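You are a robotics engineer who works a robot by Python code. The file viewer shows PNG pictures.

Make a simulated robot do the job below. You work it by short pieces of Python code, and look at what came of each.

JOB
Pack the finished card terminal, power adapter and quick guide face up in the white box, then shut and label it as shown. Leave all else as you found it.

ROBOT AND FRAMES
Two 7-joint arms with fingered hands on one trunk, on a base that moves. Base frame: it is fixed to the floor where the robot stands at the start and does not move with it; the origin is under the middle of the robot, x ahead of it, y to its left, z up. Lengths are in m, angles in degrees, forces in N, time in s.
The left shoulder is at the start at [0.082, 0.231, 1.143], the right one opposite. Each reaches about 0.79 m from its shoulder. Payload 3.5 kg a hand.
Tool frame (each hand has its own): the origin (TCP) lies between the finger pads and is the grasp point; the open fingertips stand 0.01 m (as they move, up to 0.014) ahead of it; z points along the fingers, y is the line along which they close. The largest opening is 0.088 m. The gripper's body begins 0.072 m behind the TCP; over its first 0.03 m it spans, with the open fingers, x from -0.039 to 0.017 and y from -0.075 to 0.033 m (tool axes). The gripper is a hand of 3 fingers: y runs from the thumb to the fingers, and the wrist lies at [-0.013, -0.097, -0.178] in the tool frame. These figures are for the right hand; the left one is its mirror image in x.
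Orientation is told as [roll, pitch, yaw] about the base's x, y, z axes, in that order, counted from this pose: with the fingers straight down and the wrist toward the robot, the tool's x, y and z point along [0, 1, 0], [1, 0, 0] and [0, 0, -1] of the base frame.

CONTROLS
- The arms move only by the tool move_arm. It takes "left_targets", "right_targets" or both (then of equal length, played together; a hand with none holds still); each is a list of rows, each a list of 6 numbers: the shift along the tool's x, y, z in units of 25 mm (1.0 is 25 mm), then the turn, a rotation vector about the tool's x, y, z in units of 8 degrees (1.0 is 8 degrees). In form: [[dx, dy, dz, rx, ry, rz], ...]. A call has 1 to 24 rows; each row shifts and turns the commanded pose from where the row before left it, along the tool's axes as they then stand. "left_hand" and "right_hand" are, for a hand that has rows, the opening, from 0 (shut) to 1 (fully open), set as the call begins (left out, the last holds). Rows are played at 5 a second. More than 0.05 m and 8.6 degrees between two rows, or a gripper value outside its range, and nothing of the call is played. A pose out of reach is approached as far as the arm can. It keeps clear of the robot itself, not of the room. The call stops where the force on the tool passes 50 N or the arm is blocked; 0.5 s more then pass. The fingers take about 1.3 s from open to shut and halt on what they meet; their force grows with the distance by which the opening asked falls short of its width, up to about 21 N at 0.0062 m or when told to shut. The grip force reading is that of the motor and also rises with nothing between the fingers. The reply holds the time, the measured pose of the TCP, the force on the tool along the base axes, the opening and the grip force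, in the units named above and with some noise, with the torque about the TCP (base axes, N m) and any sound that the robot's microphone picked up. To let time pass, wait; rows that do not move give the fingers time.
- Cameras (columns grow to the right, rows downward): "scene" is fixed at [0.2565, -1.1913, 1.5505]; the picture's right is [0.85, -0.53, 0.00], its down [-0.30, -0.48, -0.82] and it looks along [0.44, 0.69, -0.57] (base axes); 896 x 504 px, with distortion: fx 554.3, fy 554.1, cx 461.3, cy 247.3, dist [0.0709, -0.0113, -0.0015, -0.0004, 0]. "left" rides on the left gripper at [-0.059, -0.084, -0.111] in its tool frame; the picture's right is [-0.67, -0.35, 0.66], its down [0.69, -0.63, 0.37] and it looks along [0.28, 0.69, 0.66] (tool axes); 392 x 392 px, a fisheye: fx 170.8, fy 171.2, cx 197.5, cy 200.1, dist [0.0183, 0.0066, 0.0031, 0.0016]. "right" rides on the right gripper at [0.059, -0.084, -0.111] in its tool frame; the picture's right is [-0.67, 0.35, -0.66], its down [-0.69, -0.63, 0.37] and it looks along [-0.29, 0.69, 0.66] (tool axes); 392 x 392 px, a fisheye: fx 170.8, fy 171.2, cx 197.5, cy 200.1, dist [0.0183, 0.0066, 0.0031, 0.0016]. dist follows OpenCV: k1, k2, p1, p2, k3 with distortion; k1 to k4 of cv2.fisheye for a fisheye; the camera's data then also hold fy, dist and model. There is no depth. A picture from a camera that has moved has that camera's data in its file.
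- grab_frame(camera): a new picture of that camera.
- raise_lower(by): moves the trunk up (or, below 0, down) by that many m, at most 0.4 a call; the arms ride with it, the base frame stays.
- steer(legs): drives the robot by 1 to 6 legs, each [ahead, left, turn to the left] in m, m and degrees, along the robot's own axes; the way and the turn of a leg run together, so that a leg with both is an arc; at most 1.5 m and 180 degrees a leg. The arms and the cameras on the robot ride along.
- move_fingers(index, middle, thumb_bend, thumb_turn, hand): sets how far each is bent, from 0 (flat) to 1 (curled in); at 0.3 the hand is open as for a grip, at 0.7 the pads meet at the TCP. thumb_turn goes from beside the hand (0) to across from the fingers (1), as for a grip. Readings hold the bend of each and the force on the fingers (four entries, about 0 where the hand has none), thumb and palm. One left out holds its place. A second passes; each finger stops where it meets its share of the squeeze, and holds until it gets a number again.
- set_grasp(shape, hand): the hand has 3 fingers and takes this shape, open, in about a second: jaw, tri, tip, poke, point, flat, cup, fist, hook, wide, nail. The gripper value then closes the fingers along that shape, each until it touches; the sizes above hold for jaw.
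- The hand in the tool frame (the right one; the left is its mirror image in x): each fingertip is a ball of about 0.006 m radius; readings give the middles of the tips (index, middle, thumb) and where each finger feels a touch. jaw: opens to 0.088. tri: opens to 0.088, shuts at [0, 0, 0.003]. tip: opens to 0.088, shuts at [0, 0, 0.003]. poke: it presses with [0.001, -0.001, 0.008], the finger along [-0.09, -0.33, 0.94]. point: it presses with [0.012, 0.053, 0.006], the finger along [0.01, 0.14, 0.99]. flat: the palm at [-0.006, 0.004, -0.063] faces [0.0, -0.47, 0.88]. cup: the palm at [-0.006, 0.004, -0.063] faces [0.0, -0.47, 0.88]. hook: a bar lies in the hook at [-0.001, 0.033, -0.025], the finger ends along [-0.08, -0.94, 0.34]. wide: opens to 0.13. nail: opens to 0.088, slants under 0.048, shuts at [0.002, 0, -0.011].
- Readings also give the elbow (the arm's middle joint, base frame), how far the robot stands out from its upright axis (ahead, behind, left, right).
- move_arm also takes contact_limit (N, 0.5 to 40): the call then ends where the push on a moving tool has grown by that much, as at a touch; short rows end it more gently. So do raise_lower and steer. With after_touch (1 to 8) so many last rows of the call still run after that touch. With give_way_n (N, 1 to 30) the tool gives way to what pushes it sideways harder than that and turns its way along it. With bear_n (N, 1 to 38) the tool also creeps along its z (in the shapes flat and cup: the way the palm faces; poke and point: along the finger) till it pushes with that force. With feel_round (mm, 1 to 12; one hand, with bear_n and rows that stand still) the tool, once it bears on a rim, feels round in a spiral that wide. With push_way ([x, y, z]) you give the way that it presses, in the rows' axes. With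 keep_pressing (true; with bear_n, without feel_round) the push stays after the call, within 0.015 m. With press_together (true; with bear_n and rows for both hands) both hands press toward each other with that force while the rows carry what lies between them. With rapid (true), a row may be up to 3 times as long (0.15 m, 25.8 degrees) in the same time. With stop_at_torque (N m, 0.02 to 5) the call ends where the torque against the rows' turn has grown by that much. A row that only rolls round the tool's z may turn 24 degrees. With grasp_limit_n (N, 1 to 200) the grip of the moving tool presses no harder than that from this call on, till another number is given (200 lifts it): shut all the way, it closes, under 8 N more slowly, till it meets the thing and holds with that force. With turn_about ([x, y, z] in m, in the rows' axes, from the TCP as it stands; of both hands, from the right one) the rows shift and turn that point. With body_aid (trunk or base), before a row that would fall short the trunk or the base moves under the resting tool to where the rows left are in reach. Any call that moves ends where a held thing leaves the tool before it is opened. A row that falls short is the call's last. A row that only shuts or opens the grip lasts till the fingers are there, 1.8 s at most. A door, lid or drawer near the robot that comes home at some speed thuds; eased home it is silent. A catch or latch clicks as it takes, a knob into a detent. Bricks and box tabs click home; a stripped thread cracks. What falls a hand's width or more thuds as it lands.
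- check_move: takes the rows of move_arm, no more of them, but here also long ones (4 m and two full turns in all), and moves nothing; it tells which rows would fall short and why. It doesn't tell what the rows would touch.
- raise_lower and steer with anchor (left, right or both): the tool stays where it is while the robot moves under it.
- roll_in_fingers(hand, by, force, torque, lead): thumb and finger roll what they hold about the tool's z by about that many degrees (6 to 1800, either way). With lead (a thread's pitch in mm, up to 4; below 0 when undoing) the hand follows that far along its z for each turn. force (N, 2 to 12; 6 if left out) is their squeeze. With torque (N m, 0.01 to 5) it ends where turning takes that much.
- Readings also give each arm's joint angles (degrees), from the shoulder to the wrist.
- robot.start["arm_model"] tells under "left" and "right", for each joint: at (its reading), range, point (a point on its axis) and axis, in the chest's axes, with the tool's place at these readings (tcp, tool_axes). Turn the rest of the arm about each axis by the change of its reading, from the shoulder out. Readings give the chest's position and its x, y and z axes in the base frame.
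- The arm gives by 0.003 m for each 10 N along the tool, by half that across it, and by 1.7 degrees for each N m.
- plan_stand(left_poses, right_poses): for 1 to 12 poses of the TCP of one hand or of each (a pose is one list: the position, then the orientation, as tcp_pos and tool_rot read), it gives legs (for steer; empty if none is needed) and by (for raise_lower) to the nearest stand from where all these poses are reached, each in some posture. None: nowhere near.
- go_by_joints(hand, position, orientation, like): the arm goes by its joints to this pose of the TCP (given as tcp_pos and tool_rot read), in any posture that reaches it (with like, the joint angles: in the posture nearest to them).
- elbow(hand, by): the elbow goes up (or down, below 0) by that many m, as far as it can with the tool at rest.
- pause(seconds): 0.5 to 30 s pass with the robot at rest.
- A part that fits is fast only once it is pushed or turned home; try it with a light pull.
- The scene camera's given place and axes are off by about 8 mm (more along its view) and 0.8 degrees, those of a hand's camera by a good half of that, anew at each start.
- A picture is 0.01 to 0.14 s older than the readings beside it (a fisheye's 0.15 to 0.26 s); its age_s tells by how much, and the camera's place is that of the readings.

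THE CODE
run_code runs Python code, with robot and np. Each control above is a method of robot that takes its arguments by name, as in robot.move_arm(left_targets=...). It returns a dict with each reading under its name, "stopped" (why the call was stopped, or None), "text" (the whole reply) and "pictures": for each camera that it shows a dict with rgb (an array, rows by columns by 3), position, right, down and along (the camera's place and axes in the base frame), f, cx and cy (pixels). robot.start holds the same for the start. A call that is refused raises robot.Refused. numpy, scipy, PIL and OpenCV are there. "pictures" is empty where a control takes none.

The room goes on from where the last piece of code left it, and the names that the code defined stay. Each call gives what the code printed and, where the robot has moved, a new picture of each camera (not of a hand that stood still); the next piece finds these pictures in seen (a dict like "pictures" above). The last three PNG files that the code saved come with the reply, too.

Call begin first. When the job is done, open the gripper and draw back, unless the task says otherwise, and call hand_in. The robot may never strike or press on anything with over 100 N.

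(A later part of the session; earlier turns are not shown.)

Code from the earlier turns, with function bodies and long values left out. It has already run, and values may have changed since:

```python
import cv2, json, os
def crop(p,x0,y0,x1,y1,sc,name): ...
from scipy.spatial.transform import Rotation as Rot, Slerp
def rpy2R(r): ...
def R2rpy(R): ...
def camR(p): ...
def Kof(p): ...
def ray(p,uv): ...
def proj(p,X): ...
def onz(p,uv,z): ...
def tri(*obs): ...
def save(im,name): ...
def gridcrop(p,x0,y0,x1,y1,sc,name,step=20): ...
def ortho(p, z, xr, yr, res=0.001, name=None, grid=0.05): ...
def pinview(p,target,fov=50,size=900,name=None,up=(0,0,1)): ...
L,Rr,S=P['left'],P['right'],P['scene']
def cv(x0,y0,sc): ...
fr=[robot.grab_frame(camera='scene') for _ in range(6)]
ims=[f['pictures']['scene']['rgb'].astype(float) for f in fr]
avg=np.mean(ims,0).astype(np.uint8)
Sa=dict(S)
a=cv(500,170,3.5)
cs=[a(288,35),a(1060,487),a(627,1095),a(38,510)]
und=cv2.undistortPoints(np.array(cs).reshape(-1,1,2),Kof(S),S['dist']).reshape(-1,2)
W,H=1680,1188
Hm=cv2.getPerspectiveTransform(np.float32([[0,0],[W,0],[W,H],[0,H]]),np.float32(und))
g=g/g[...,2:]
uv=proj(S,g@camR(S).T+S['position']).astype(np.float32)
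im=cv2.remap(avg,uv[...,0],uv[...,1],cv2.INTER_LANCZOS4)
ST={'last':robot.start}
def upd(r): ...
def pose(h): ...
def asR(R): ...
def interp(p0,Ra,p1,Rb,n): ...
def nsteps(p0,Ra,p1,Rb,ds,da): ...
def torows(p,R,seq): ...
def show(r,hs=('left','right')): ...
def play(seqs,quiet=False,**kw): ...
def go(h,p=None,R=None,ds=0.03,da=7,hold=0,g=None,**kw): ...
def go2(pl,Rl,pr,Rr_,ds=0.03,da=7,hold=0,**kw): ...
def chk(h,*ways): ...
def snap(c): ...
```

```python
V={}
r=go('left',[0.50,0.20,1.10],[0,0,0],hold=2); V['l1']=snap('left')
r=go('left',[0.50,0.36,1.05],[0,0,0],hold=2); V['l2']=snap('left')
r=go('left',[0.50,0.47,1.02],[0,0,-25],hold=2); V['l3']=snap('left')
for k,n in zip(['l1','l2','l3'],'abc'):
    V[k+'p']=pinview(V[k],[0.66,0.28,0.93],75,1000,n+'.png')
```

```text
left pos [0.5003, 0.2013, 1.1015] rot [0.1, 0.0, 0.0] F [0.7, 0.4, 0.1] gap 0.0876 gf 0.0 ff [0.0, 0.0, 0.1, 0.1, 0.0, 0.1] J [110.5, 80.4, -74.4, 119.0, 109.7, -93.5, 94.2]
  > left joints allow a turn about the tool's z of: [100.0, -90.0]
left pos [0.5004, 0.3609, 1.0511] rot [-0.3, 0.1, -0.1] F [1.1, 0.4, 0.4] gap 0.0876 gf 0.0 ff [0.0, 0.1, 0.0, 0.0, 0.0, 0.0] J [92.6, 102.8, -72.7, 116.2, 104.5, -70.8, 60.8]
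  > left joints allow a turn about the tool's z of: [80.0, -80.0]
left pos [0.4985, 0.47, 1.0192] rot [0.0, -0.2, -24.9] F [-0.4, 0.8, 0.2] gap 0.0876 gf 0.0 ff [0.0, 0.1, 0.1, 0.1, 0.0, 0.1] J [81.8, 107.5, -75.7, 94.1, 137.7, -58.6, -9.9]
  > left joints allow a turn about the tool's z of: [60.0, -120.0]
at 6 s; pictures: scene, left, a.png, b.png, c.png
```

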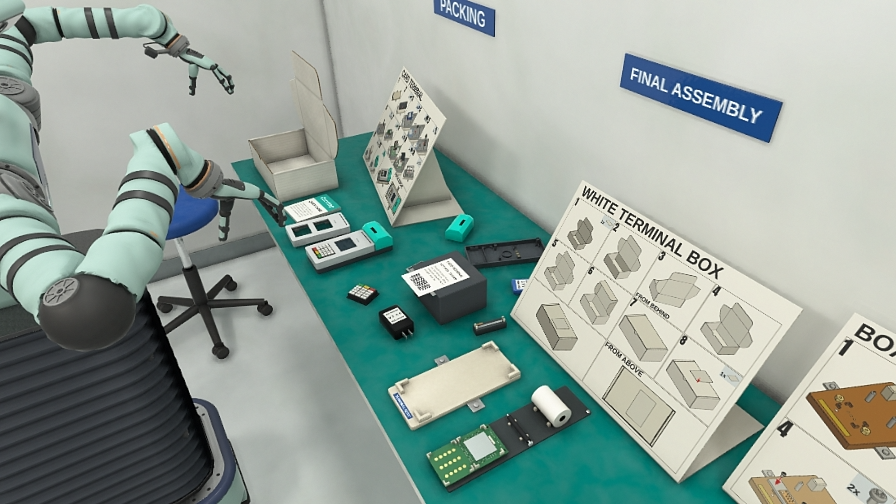

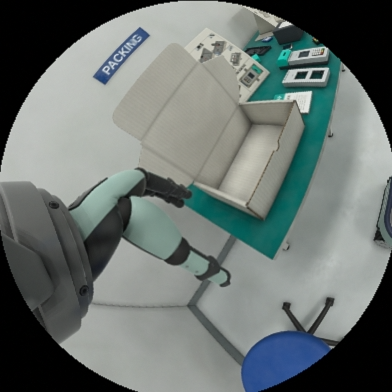

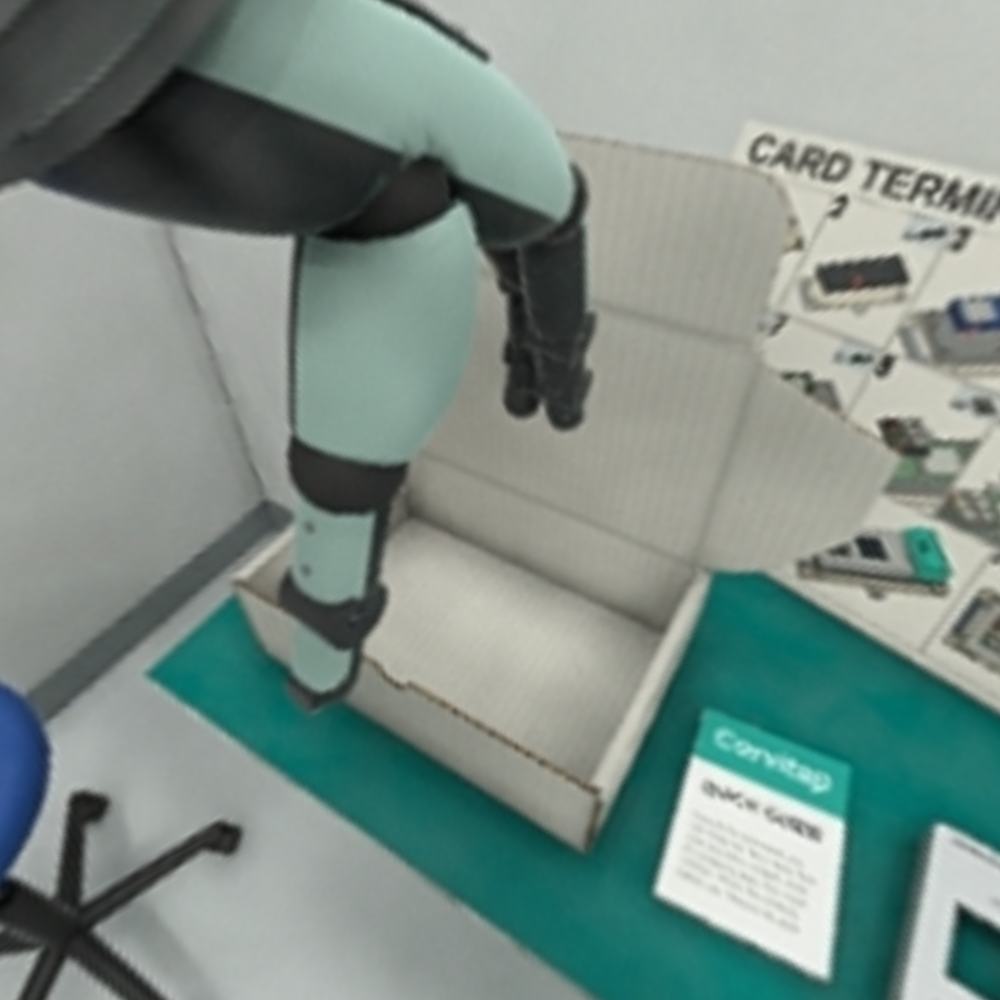

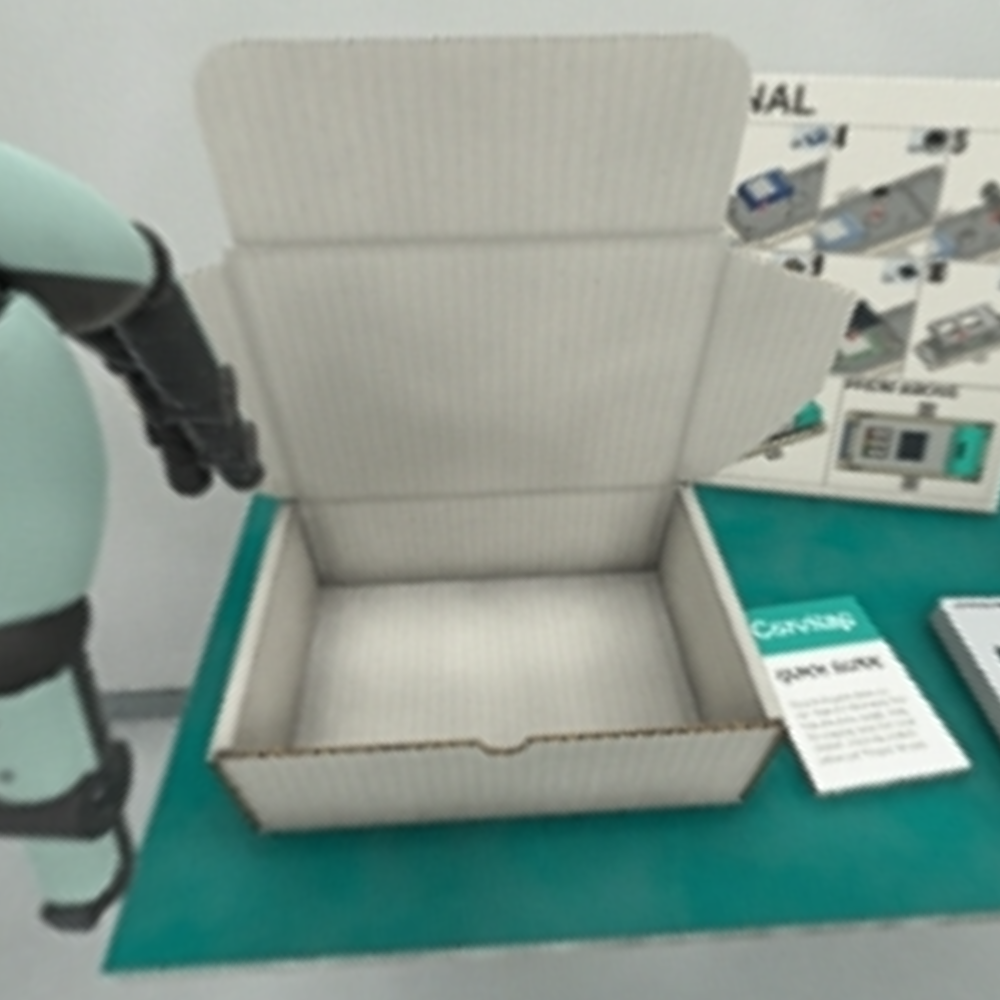

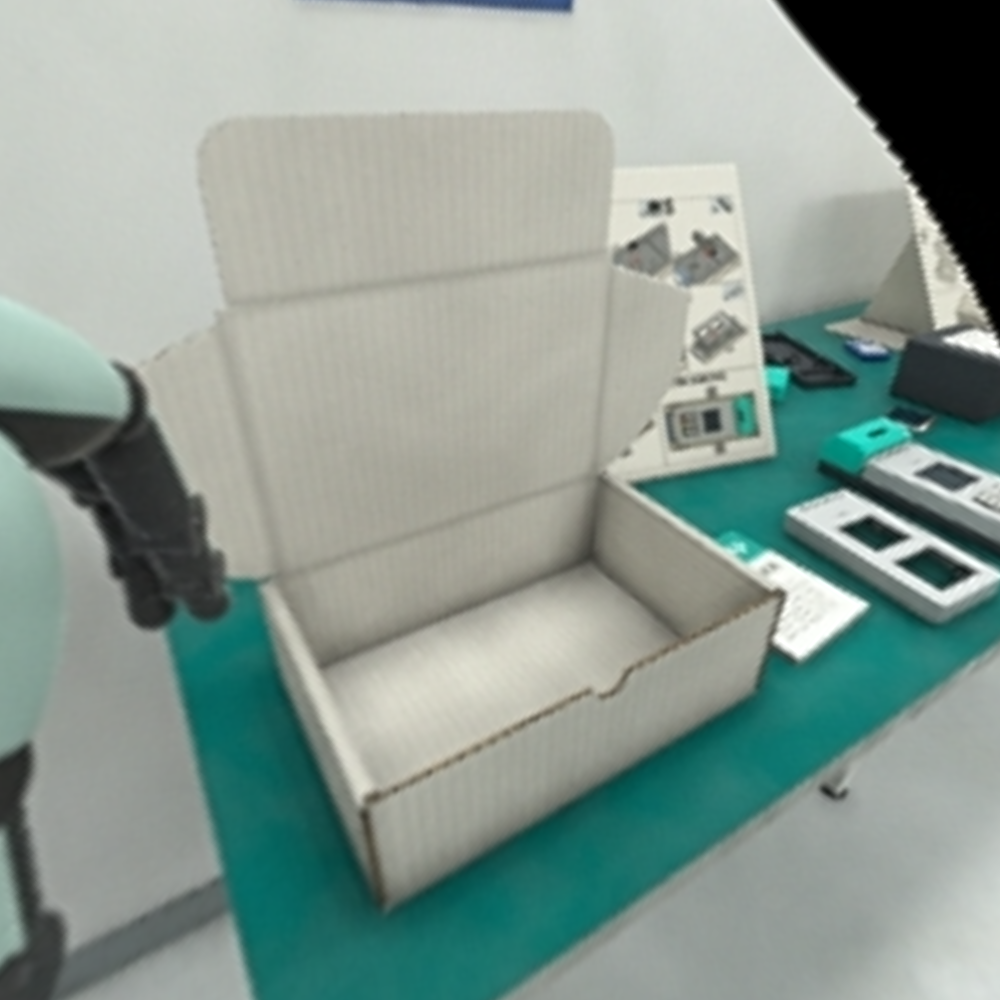

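```python
r=go('right',[0.50,-0.05,1.00],[0,0,0],hold=2); V['r1']=snap('right')
r=go('right',[0.58,-0.28,0.98],[0,20,30],hold=2); V['r2']=snap('right')
r=go('right',[0.56,-0.54,0.98],[0,15,20],hold=2); V['r3']=snap('right')
V['r1p']=pinview(V['r1'],[0.62,0.12,0.88],85,1000,'a.png')
V['r2p']=pinview(V['r2'],[0.60,-0.08,0.80],80,1000,'b.png')
V['r3p']=pinview(V['r3'],[0.62,-0.40,0.84],80,1000,'c.png')
V['s1']=snap('scene')
```

```text
right pos [0.5018, -0.0477, 1.0009] rot [0.0, 0.1, 0.0] F [0.5, 0.2, -1.1] gap 0.0879 gf 0.0 ff [0.0, 0.0, 0.1, 0.0, 0.0, 0.1] J [83.4, 40.6, -51.4, 114.8, 98.2, -130.4, 125.5]
  > right joints allow a turn about the tool's z of: [80.0, -140.0]
right pos [0.577, -0.282, 0.9829] rot [0.0, 19.9, 29.7] F [-0.2, 0.6, -0.3] gap 0.0879 gf 0.1 ff [0.1, 0.0, 0.0, 0.1, 0.0, 0.1] J [67.6, 53.6, -25.7, 82.2, 112.5, -123.7, 44.0]
  > right joints allow a turn about the tool's z of: [130.0, -60.0]
right pos [0.5625, -0.5413, 0.9777] rot [0.0, 15.1, 20.1] F [-0.2, 0.2, 0.6] gap 0.0879 gf 0.1 ff [0.1, 0.0, 0.0, 0.0, 0.0, 0.0] J [60.0, 65.4, -6.8, 51.9, 104.6, -116.1, 5.9]
  > right joints allow a turn about the tool's z of: [130.0, -20.0]
at 14 s; pictures: scene, right, a.png, b.png, c.png
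```

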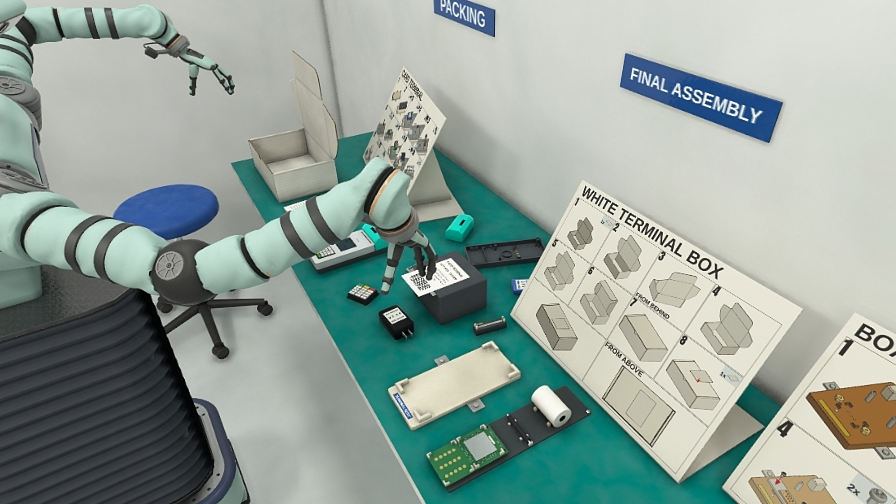

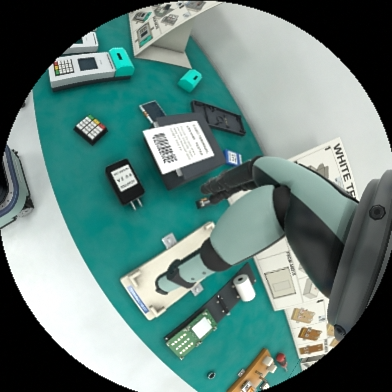

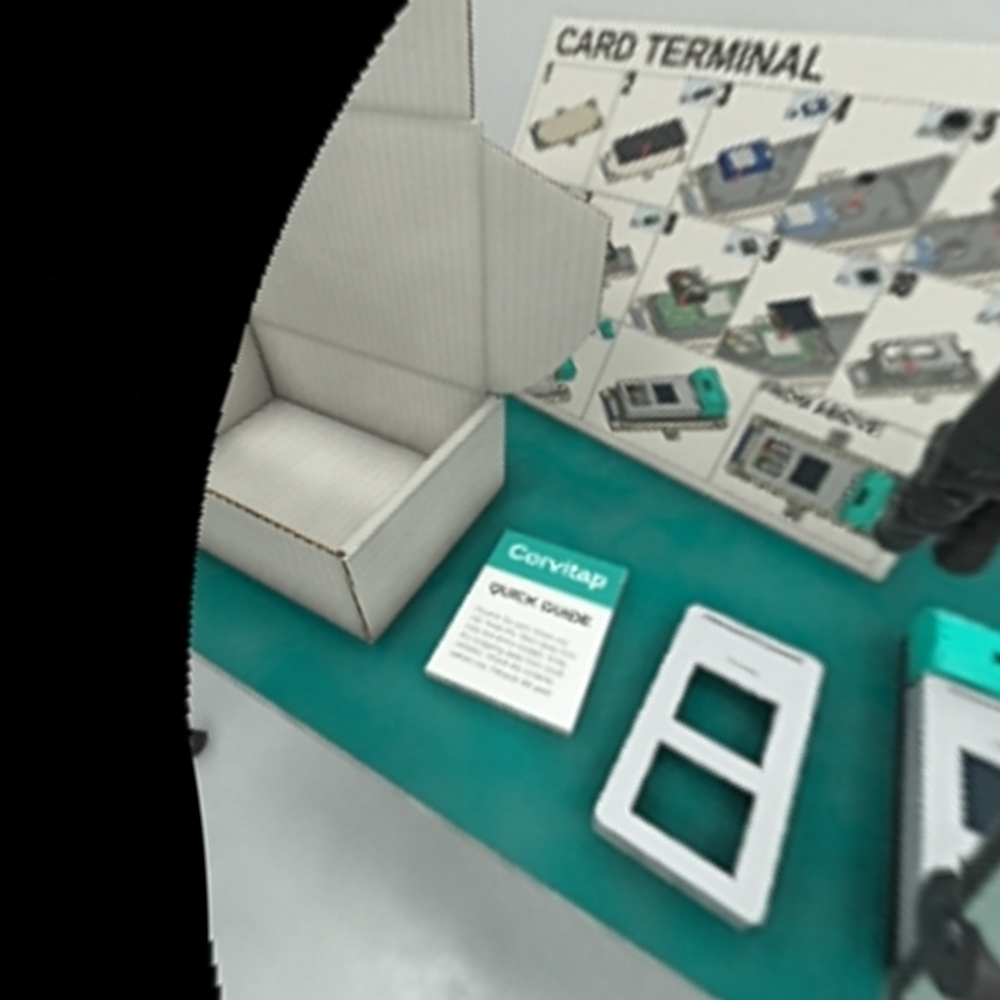

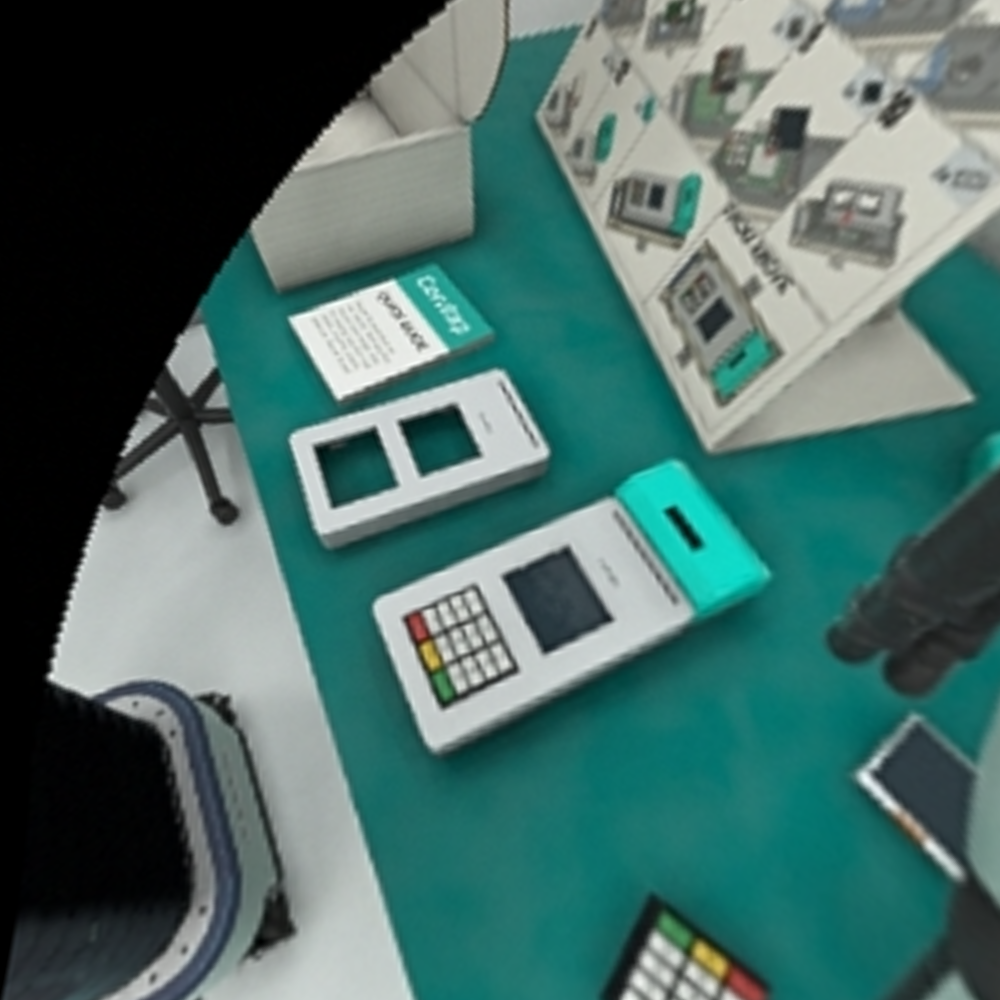

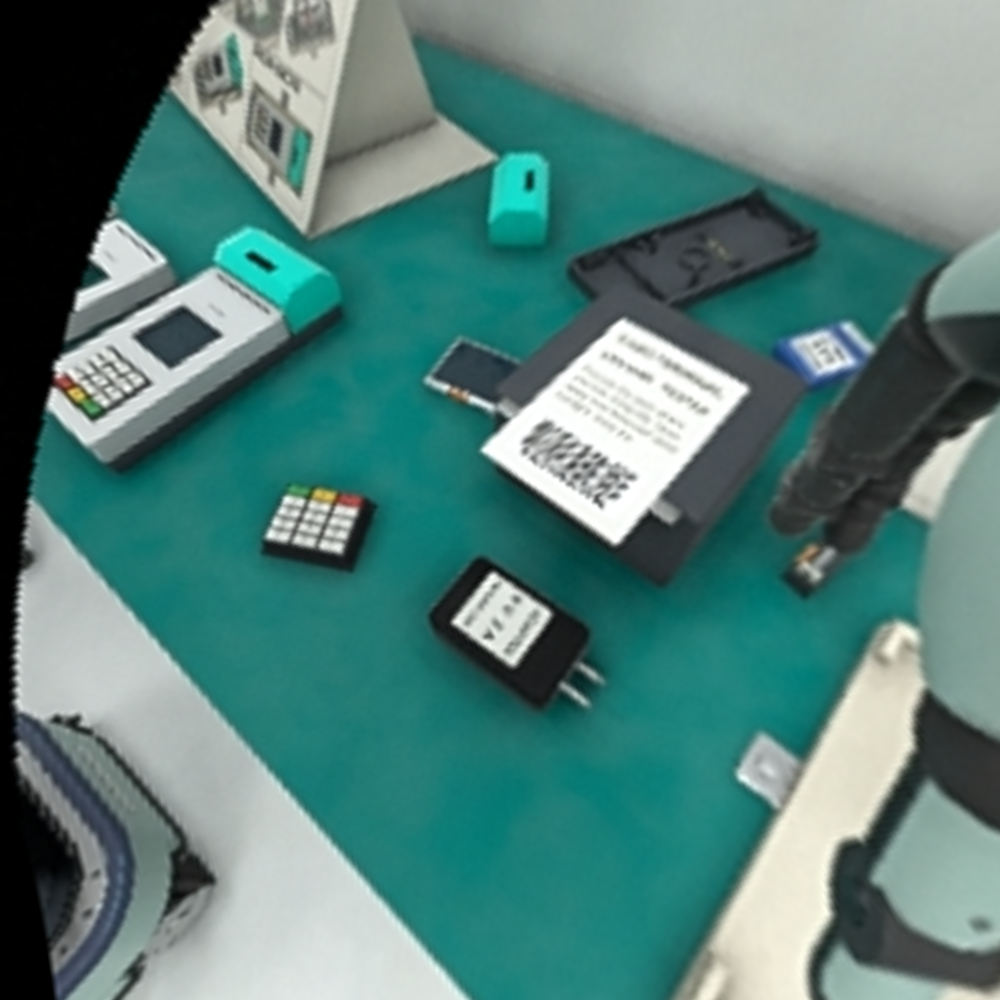

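```python
from scipy.optimize import least_squares
OBS=[]
def add(cam,raw,view,d,f=None):
    for k,uv in d.items():
        if f: uv=f(*uv)
        OBS.append((cam,raw,k,camR(raw).T@ray(view,uv)))
add('left',V['l1'],V['l1p'],dict(gFL=(701,711),gFR=(852,766),gNR=(829,981),gNL=(654,892),bFTR=(603,790),bFTL=(235,579),bFBR=(586,852),bBTR=(710,572),tc=(147,674),fR=(897,455),bdTL=(748,123)))
add('left',V['l2'],V['l2p'],dict(gFR=(855,597),gNR=(971,767),gNL=(818,793),bFTR=(783,721),bFTL=(211,757),bFBR=(743,800),bFBL=(261,832),bBTR=(694,486),bBTL=(277,503),iBL=(322,584),iBR=(660,570),tc=(104,971),fR=(855,291),bdBR=(993,513),cL=(229,245),cR=(724,231)))
add('left',V['l3'],V['l3p'],dict(gNR=(869,604),gNL=(798,657),bFTR=(784,594),bFTL=(363,801),bFBL=(386,910),bFBR=(757,692),bBTR=(612,474),bBTL=(263,586),iBR=(592,561),fR=(689,291),bdBR=(776,456),bdTR=(735,164),cL=(224,306),cR=(610,251),slot=(878,432)))
add('right',V['r1'],V['r1p'],dict(gFL=(506,529),gFR=(629,566),gNR=(571,731),gNL=(426,668),bFTR=(345,556),bFBR=(369,642),bBTR=(503,398),bBBR=(504,483),iBL=(275,398),fR=(610,217),bdTL=(555,16),bdBR=(883,581),cR=(474,120)))
add('right',V['r2'],V['r2p'],dict(gFL=(436,263),gFR=(494,334),gNR=(338,398),gNL=(289,318),bFBR=(279,291),bBBR=(473,235),bBTR=(470,124),bdBR=(711,452),foot=(975,400),slot=(685,528),sFL=(568,546),sFR=(612,619),sNR=(544,654),sNL=(502,575),gk=(444,688),kg=(676,928),kr=(742,988)))
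add('right',V['r3'],V['r3p'],dict(bdBR=(308,238),foot=(498,157),slot=(262,262),sFL=(185,306),sFR=(222,335),sNR=(171,368),sNL=(134,337),gk=(91,408),kg=(298,491),kr=(350,500),lNL=(482,451),lNR=(616,545),lFR=(750,385),lFL=(622,317),a1=(494,571),a2=(553,614),a3=(513,669),a4=(451,623)))
add('scene',S,S,dict(gFR=(443,153),gFL=(385,96),gNR=(272,205),gNL=(216,152),bFBR=(197,128),bBBR=(434,70),bdBR=(650,225),slot=(575,240),sFL=(477,269),sFR=(505,304),sNR=(445,324),sNL=(418,288),gk=(357,345),kg=(522,459),kr=(570,478),lNL=(685,424),lNR=(757,506),lFR=(959,427),lFL=(884,351),a1=(671,549),a2=(708,592),a3=(648,618),a4=(611,574)),cv(230,170,4))
add('scene',S,S,dict(bFTR=(186,470),bFTL=(100,352),bBTR=(400,418),bBTL=(295,311),tc=(38,431),bdTL=(643,91),bdTR=(793,273),iBL=(308,399)),cv(220,40,3.5))
add('left',L,L,dict(bdBR=(518,503),gFR=(432,694),gFL=(347,772),gNR=(529,808),gNL=(432,897),gk=(777,587),slot=(609,473),bFBR=(387,930),lNL=(838,256),lNR=(886,199),lFL=(712,206),lFR=(760,158),tc=(140,1138),bdTR=(272,192),sFL=(643,543),sFR=(686,500),sNR=(727,536),sNL=(683,581)),cv(140,40,4))
add('right',Rr,Rr,dict(bdBR=(547,488),gFR=(347,378),gFL=(268,309),gNR=(209,437),gNL=(128,358),gk=(440,668),slot=(572,535),bFBR=(102,330),bdTR=(875,271),foot=(682,472),sFL=(488,554),sFR=(537,603),sNR=(498,635),sNL=(449,580)),cv(20,0,4))
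CAL={c:np.zeros(6) for c in('left','right','scene')}
def BA(verbose=True):
    names=sorted({o[2] for o in OBS}); X0=[]
    for n in names:
        A=np.zeros((3,3)); b=np.zeros(3)
        for cam,raw,k,d in OBS:
            if k==n:
                w=camR(raw)@d; M=np.eye(3)-np.outer(w,w); A+=M; b+=M@raw['position']
        X0.append(np.linalg.lstsq(A,b,rcond=None)[0])
    cams=['left','right','scene']; views=list({id(o[1]):o[1] for o in OBS if o[0]!='scene'}.keys())
    ci=np.array([cams.index(o[0]) for o in OBS]); ni=np.array([names.index(o[2]) for o in OBS])
    vi=np.array([views.index(id(o[1])) if o[0]!='scene' else len(views) for o in OBS])
    Rs=np.array([camR(o[1]) for o in OBS]); Ps=np.array([o[1]['position'] for o in OBS]); D=np.array([o[3] for o in OBS])
    sg=np.array([0.0013 if o[0]=='scene' else 0.003 for o in OBS]); nv=len(views)
    def res(x):
        C=x[:18].reshape(3,6); W=np.r_[x[18:18+6*nv].reshape(-1,6),np.zeros((1,6))]; X=x[18+6*nv:].reshape(-1,3)
        Cc=C[ci]+W[vi]
        Xc=np.einsum('nji,nj->ni',Rs,X[ni]-Ps)-Cc[:,3:]
        Xc=Rot.from_rotvec(Cc[:,:3]).inv().apply(Xc); Xc/=np.linalg.norm(Xc,axis=1)[:,None]
        pr=C/np.array([[.006]*3+[.003]*3,[.006]*3+[.003]*3,[.01]*3+[.006]*3])
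        return np.r_[((Xc-D)/sg[:,None]).ravel(),pr.ravel(),(W[:-1]/np.array([.0012]*3+[.0004]*3)).ravel()]
    so=least_squares(res,np.r_[np.zeros(18+6*nv),np.ravel(X0)],loss='soft_l1',x_scale=0.01)
    for i,cn in enumerate(cams): CAL[cn]=so.x[6*i:6*i+6]; print(cn,np.degrees(CAL[cn][:3]),CAL[cn][3:]*1000)
    e=np.linalg.norm(so.fun[:3*len(OBS)].reshape(-1,3),axis=1); print('rms',np.sqrt((e**2).mean()),[(OBS[i][0],OBS[i][2],round(e[i],1)) for i in np.where(e>2.5)[0]])
    return dict(zip(names,so.x[18+6*nv:].reshape(-1,3)))
PT=BA()
for k,v in PT.items(): print(k,v)
def fix(p,cam):
    q=dict(p); R=camR(p); c=CAL[cam]; q['position']=p['position']+R@c[3:]; R=R@Rot.from_rotvec(c[:3]).as_matrix()
    q['right'],q['down'],q['along']=R.T; q['raw']=p; return q
def shot(c): return fix(snap(c),c)
```

```text
left [ 0.1653 -0.4146 -0.022 ] [ -0.2033   0.8474 -10.9039]
right [-0.0299 -0.0753  0.2859] [6.3833 0.6291 6.3281]
scene [0.3094 0.1119 0.6851] [ 4.0503  4.0343 -6.0043]
rms 0.832460073260679 [('left', 'bBTR', np.float64(2.6)), ('left', 'gFL', np.float64(2.6))]
a1 [ 0.5957 -0.4258  0.8348]
a2 [ 0.5969 -0.4615  0.8325]
a3 [ 0.5639 -0.463   0.8334]
a4 [ 0.5621 -0.4272  0.8356]
bBBR [0.7063 0.1514 0.8088]
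bBTL [0.7138 0.4092 0.8912]
bBTR [0.7039 0.1509 0.8932]
bFBL [0.55   0.4132 0.8113]
bFBR [0.5419 0.1584 0.809 ]
bFTL [0.5523 0.4139 0.8918]
bFTR [0.5435 0.1593 0.8912]
bdBR [ 0.7377 -0.1192  0.8113]
bdTL [0.9834 0.2476 1.0731]
bdTR [ 0.8808 -0.1552  1.0732]
cL [0.7112 0.395  1.0526]
cR [0.704  0.1677 1.0525]
fR [0.7031 0.0918 1.0186]
foot [ 0.9194 -0.1667  0.8119]
gFL [0.6603 0.1256 0.8133]
gFR [0.665  0.0336 0.8148]
gNL [0.5408 0.1171 0.8131]
gNR [0.5461 0.0272 0.8144]
gk [ 0.5281 -0.1818  0.8406]
iBL [0.7098 0.3979 0.8136]
iBR [0.7071 0.1566 0.8082]
kg [ 0.5701 -0.3046  0.8222]
kr [ 0.5831 -0.3318  0.8216]
lFL [ 0.7351 -0.4014  0.8859]
lFR [ 0.7337 -0.4758  0.885 ]
lNL [ 0.622  -0.398   0.8835]
lNR [ 0.6205 -0.4724  0.8825]
sFL [ 0.6151 -0.1461  0.8386]
sFR [ 0.6133 -0.1892  0.8395]
sNL [ 0.5776 -0.1451  0.8381]
sNR [ 0.5762 -0.188   0.8378]
slot [ 0.6673 -0.1693  0.8521]
tc [0.4975 0.4766 0.8048]
at 14 s; pictures: none, as the robot has not moved
```

```python
for k,cn in [('l1','left'),('l2','left'),('l3','left'),('r1','right'),('r2','right'),('r3','right')]: V[k+'f']=fix(V[k],cn)
Sf=fix(Sa,'scene'); Lf=fix(L,'left')
a=ortho(V['r2f'],0.839,(0.48,0.74),(-0.26,0.04),0.0004,None,0.02); b=ortho(Sf,0.839,(0.48,0.74),(-0.26,0.04),0.0004,None,0.02)
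save(np.hstack([a,b]),'a.png')
a=ortho(V['r3f'],0.835,(0.52,0.66),(-0.53,-0.37),0.00025,None,0.02); b=ortho(Sf,0.835,(0.52,0.66),(-0.53,-0.37),0.00025,None,0.02)
save(np.hstack([a,b]),'b.png')
a=ortho(V['r1f'],0.814,(0.48,0.70),(-0.04,0.18),0.0003,None,0.02); b=ortho(V['l1f'],0.814,(0.48,0.70),(-0.04,0.18),0.0003,None,0.02)
save(np.hstack([a,b]),'c.png')
```

```text
at 14 s; pictures: a.png, b.png, c.png
```

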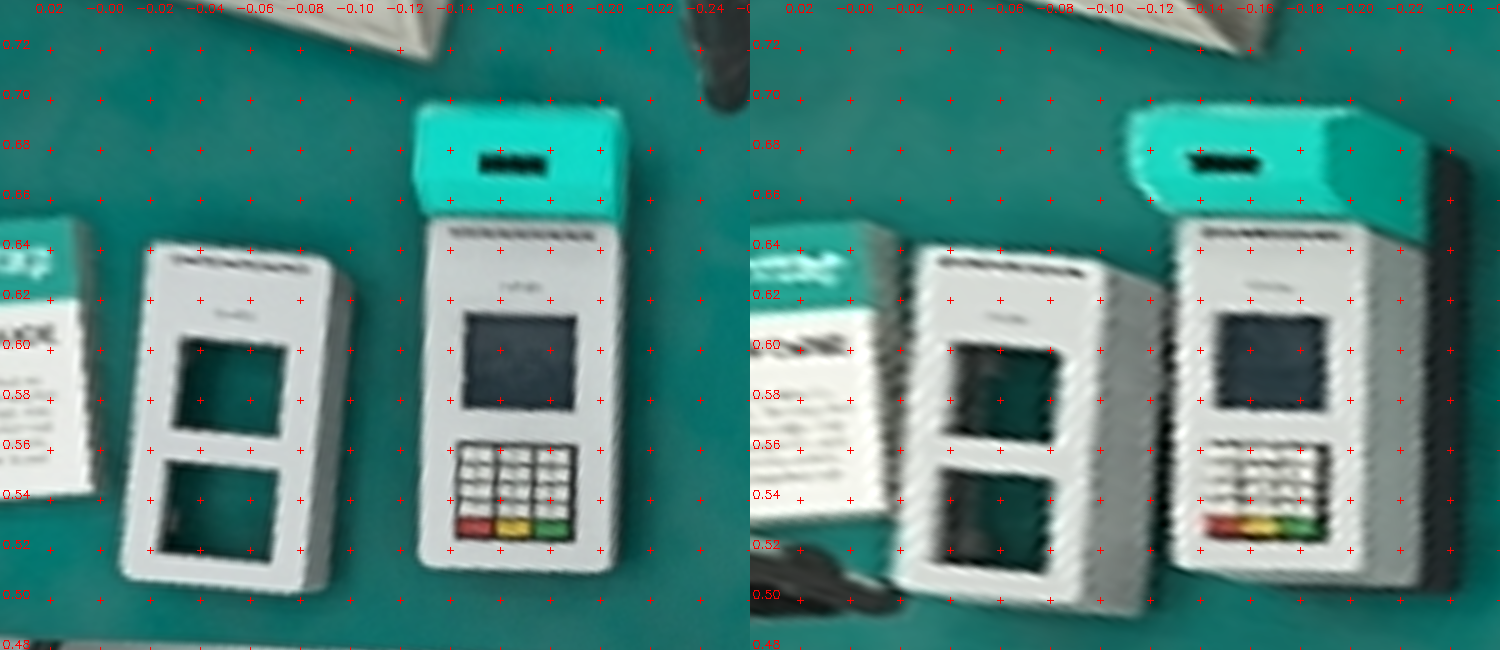

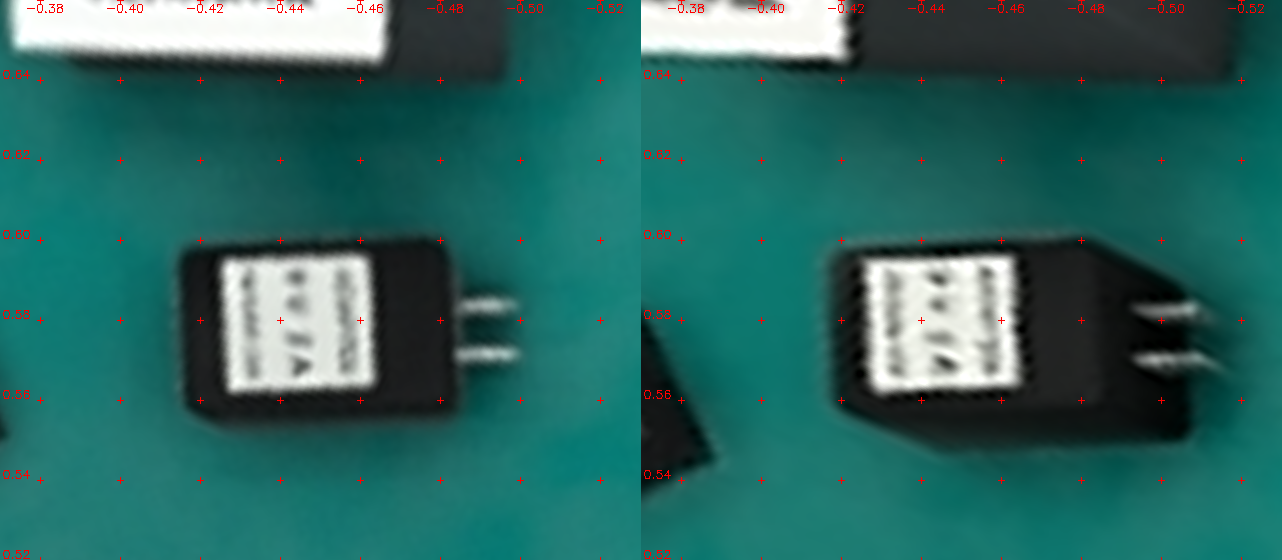

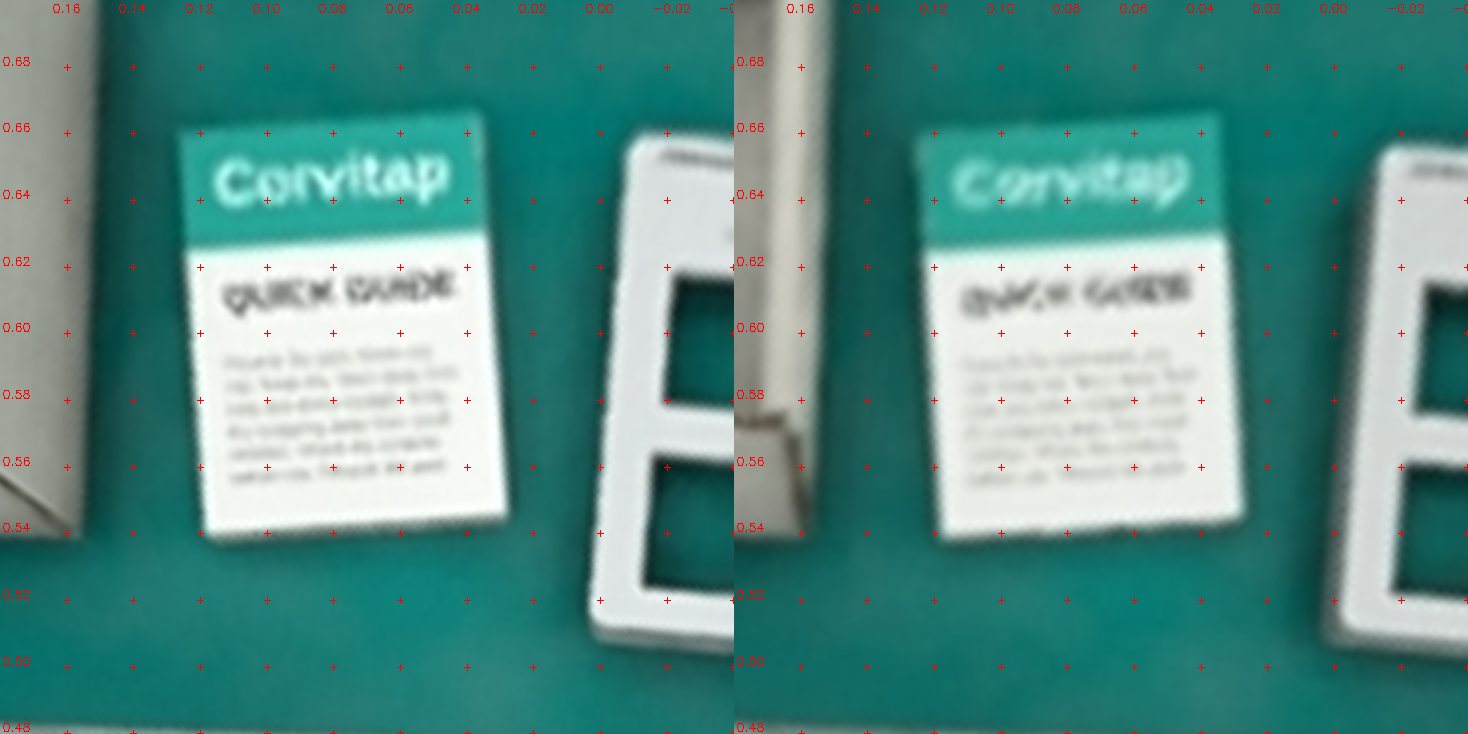

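```python
def ps(l=None,r=None):
    kw={}
    if l: kw['left_poses']=l
    if r: kw['right_poses']=r
    x=robot.plan_stand(**kw); print(x['text'])
ps(r=[[0.602,-0.1685,0.825,0,0,88],[0.602,-0.1685,0.95,0,0,88],[0.643,0.283,0.83,0,0,-2],[0.643,0.283,0.95,0,0,-2]])
ps(l=[[0.602,-0.1685,0.825,0,0,-92],[0.602,-0.1685,0.95,0,0,-92],[0.643,0.283,0.83,0,0,-2],[0.643,0.283,0.95,0,0,-2]])
ps(r=[[0.579,-0.451,0.83,0,0,92],[0.59,0.283,0.83,0,0,88],[0.59,0.283,0.95,0,0,88]])
ps(r=[[0.603,0.076,0.815,0,0,93],[0.643,0.283,0.85,0,0,-2],[0.643,0.283,0.95,0,0,-2]])
ps(l=[[0.603,0.076,0.815,0,0,-87],[0.643,0.283,0.85,0,0,-2],[0.643,0.283,0.95,0,0,-2]])
print(ST['last']['text'])
```

```text
legs: [[0.15, 0.15, 0.0]]
by: -0.1
legs: [[0.15, -0.075, 0.0]]
by: 0.0
legs: [[0.225, 0.075, 0.0]]
by: -0.1
legs: [[0.15, 0.15, 0.0]]
by: -0.1
legs: [[0.075, 0.0, 0.0]]
by: 0.0
t: 14.1
left_tcp_pos: [0.4985, 0.4695, 1.0173]
left_tool_rot: [0.0, -0.2, -24.9]
left_wrist_force: [-0.6, 0.2, 0.3]
left_mean force: [-0.07, -0.02, 0.36]
left_torque: [0.01, 0.0, 0.02]
left_finger_gap: 0.0876
left_gripper_force: 0.0
left_shape: jaw
left_bend: [0.3, 0.3, 0.3, 0.97]
left_finger forces: [0.1, 0.0, 0.1, 0.1, 0.0, 0.1]
left_fingertips: [[-0.005, 0.0491, 0.002], [0.0095, 0.0501, 0.0027], [-0.0002, -0.0503, 0.0004]]
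left_joint angles: [81.8, 107.6, -75.7, 94.3, 137.6, -58.6, -9.7]
left_elbow: [0.124, 0.5243, 1.2149]
right_tcp_pos: [0.5625, -0.5413, 0.9777]
right_tool_rot: [0.0, 15.1, 20.1]
right_wrist_force: [-0.2, 0.2, 0.6]
right_mean force: [-0.02, -0.65, -0.25]
right_torque: [0.0, -0.02, 0.01]
right_finger_gap: 0.0879
right_gripper_force: 0.1
right_shape: jaw
right_bend: [0.3, 0.3, 0.3, 0.97]
right_finger forces: [0.1, 0.0, 0.0, 0.0, 0.0, 0.0]
right_fingertips: [[0.0049, 0.0495, 0.0015], [-0.0084, 0.0499, 0.0025], [-0.0001, -0.0494, 0.0002]]
right_joint angles: [60.0, 65.4, -6.8, 51.9, 104.6, -116.1, 5.9]
right_elbow: [0.2642, -0.4709, 1.0805]
right joints allow a turn about the tool's z of: [130.0, -20.0]
trunk travel left (down, up): [-0.2, 0.255]
robot x, y, heading: [-0.0039, 0.0005, -0.1]
stands out: [0.635, 0.23, 0.596, 0.626]
chest position: [0.0251, -0.0001, 1.1212]
chest axes: [[0.9847, 0.0, -0.1743], [0.0, 1.0, -0.0001], [0.1743, 0.0001, 0.9847]]
at 14 s; pictures: scene
```

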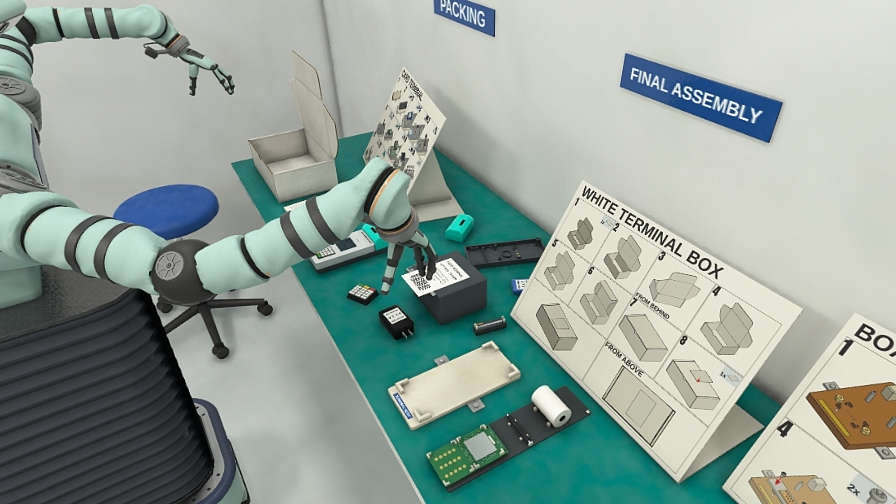

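```python
r=go2([0.38,0.40,1.05],[0,0,-10],[0.42,-0.30,1.02],[0,0,50])
r=upd(robot.steer(legs=[[0.15,0,0]])); show(r); print(r['robot x, y, heading'],r['chest position'])
AM=robot.start['arm_model']
def fk(h,q,chest=None):
    m=AM[h]; s=ST['last']
    cp,cR=chest if chest else (np.array(s['chest position']),np.array(s['chest axes']).T)
    R=np.eye(3); t=np.zeros(3); pts=[]; axs=[]
    for i in range(7):
        a=np.array(m['axis'][i]); a=a/np.linalg.norm(a); p=np.array(m['point'][i])
        pts.append(cp+cR@(R@p+t)); axs.append(cR@R@a)
        Ri=Rot.from_rotvec(a*np.radians(q[i]-m['at'][i])).as_matrix()
        t=t+R@(p-Ri@p); R=R@Ri
    return cp+cR@(R@np.array(m['tcp'])+t), cR@R@np.array(m['tool_axes']).T, np.array(pts), np.array(axs)
for h in('left','right'):
    p,R,pts,_=fk(h,ST['last'][h+'_joint angles']); print(p,R2rpy(R),pose(h)[0]); print((pts-p)@R)
chk('right',([0.602,-0.1685,0.93],[0,0,88]),([0.602,-0.1685,0.82],[0,0,88]))
```

```text
left pos [0.3807, 0.3998, 1.0495] rot [0.0, 0.3, -10.2] F [-0.5, 0.0, -0.6] gap 0.0876 gf 0.0 ff [0.0, 0.1, 0.0, 0.0, 0.0, 0.0] J [84.2, 130.5, -70.9, 130.6, 120.5, -56.1, 28.6]
right pos [0.4185, -0.299, 1.0206] rot [0.0, 0.2, 50.3] F [-0.2, -0.4, -0.4] gap 0.0879 gf 0.0 ff [0.0, 0.0, 0.0, 0.0, 0.1, 0.0] J [28.8, 70.4, 11.3, 121.8, 128.4, -106.7, 26.5]
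  > left joints allow a turn about the tool's z of: [60.0, -80.0]
  > right joints allow a turn about the tool's z of: [100.0, -50.0]
left pos [0.5321, 0.4, 1.0495] rot [0.0, -0.1, -10.4] F [-0.1, 0.5, -0.4] gap 0.0876 gf 0.0 ff [0.0, 0.0, 0.0, 0.0, 0.0, 0.0] J [84.3, 130.8, -71.0, 130.8, 120.3, -55.6, 28.4]
right pos [0.5681, -0.301, 1.0196] rot [0.1, 0.1, 50.1] F [-0.3, -0.6, -0.2] gap 0.0879 gf 0.1 ff [0.0, 0.0, 0.0, 0.0, 0.0, 0.0] J [28.7, 70.5, 11.5, 121.9, 128.5, -106.7, 26.5]
[0.1478, -0.0022, -0.2] [0.1734, -0.0008, 1.124]
[0.5281 0.3996 1.053 ] [ -0.018   -0.1222 -10.2966] [0.5321 0.4    1.0495]
[[-0.2796 -0.2723 -0.0658]
 [-0.2145 -0.2612 -0.0793]
 [-0.1431 -0.3052 -0.1129]
 [ 0.0366 -0.3826 -0.1966]
 [ 0.0465 -0.2872 -0.1984]
 [ 0.0127 -0.0969 -0.1779]
 [ 0.0127 -0.0638 -0.1339]]
[ 0.5638 -0.2998  1.0248] [-0.1814  0.0823 50.0943] [ 0.5681 -0.301   1.0196]
[[ 0.3533 -0.1302 -0.0949]
 [ 0.3032 -0.1752 -0.0954]
 [ 0.2335 -0.2254 -0.0673]
 [ 0.0527 -0.3248 -0.0156]
 [ 0.0123 -0.2549 -0.0672]
 [-0.0127 -0.0969 -0.1778]
 [-0.0127 -0.0638 -0.1339]]
every row is in reach
right fingertips at the last pose, as now bent (base frame): [[0.599, -0.118, 0.819], [0.613, -0.118, 0.818], [0.6, -0.217, 0.82]]
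at 19 s; pictures: scene, right, left
```

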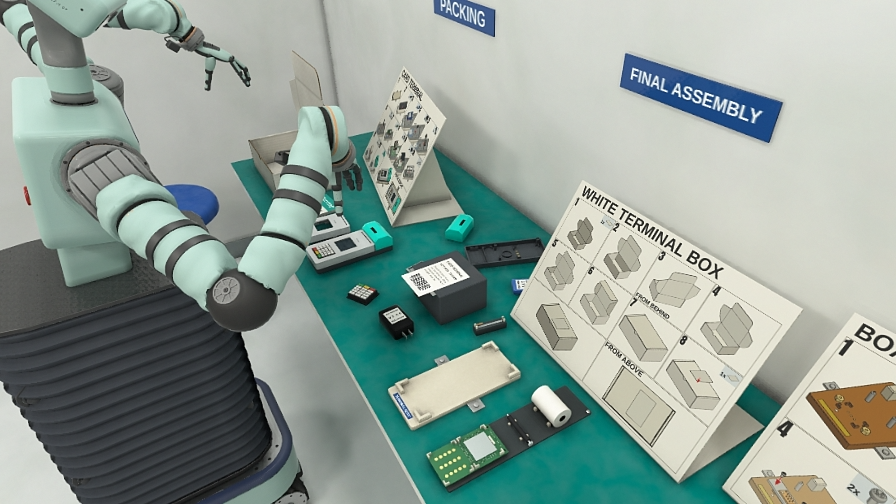

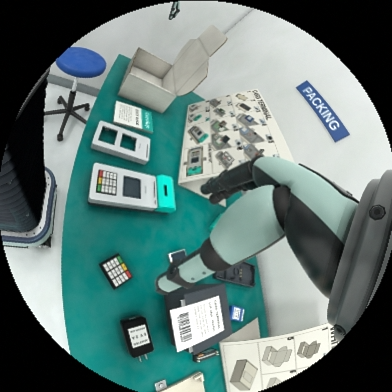

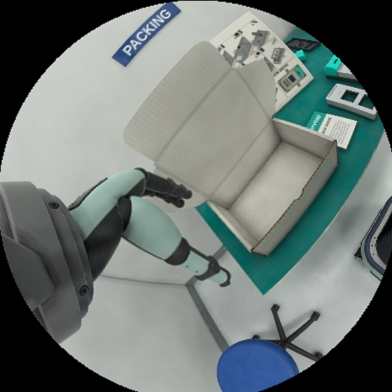

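```python
r=go('right',[0.602,-0.1685,0.95],[0,0,88.3])
r=go('right',[0.602,-0.1685,0.875],[0,0,88.3],hold=2)
p=shot('right'); V['r4']=p
ortho(p,0.839,(0.48,0.74),(-0.26,0.04),0.0004,'a.png',0.02)
print(ST['last']['right_fingertips'])
```

```text
right pos [0.6021, -0.1665, 0.9503] rot [0.2, 0.4, 88.3] F [0.2, -1.0, 0.7] gap 0.0879 gf 0.0 ff [0.1, 0.0, 0.0, 0.0, 0.1, 0.0] J [49.0, 48.2, -16.1, 110.1, 128.5, -114.3, 4.1]
  > right joints allow a turn about the tool's z of: [120.0, -50.0]
right pos [0.6015, -0.17, 0.8744] rot [0.0, -0.1, 88.1] F [-0.3, -0.5, 0.6] gap 0.0879 gf 0.0 ff [0.0, 0.0, 0.0, 0.1, 0.1, 0.1] J [38.8, 40.4, -13.9, 107.7, 117.8, -113.9, -5.3]
  > right joints allow a turn about the tool's z of: [110.0, -230.0]
[[0.0049, 0.0495, 0.0015], [-0.0084, 0.0499, 0.0025], [-0.0001, -0.0494, 0.0002]]
at 22 s; pictures: scene, right, a.png
```

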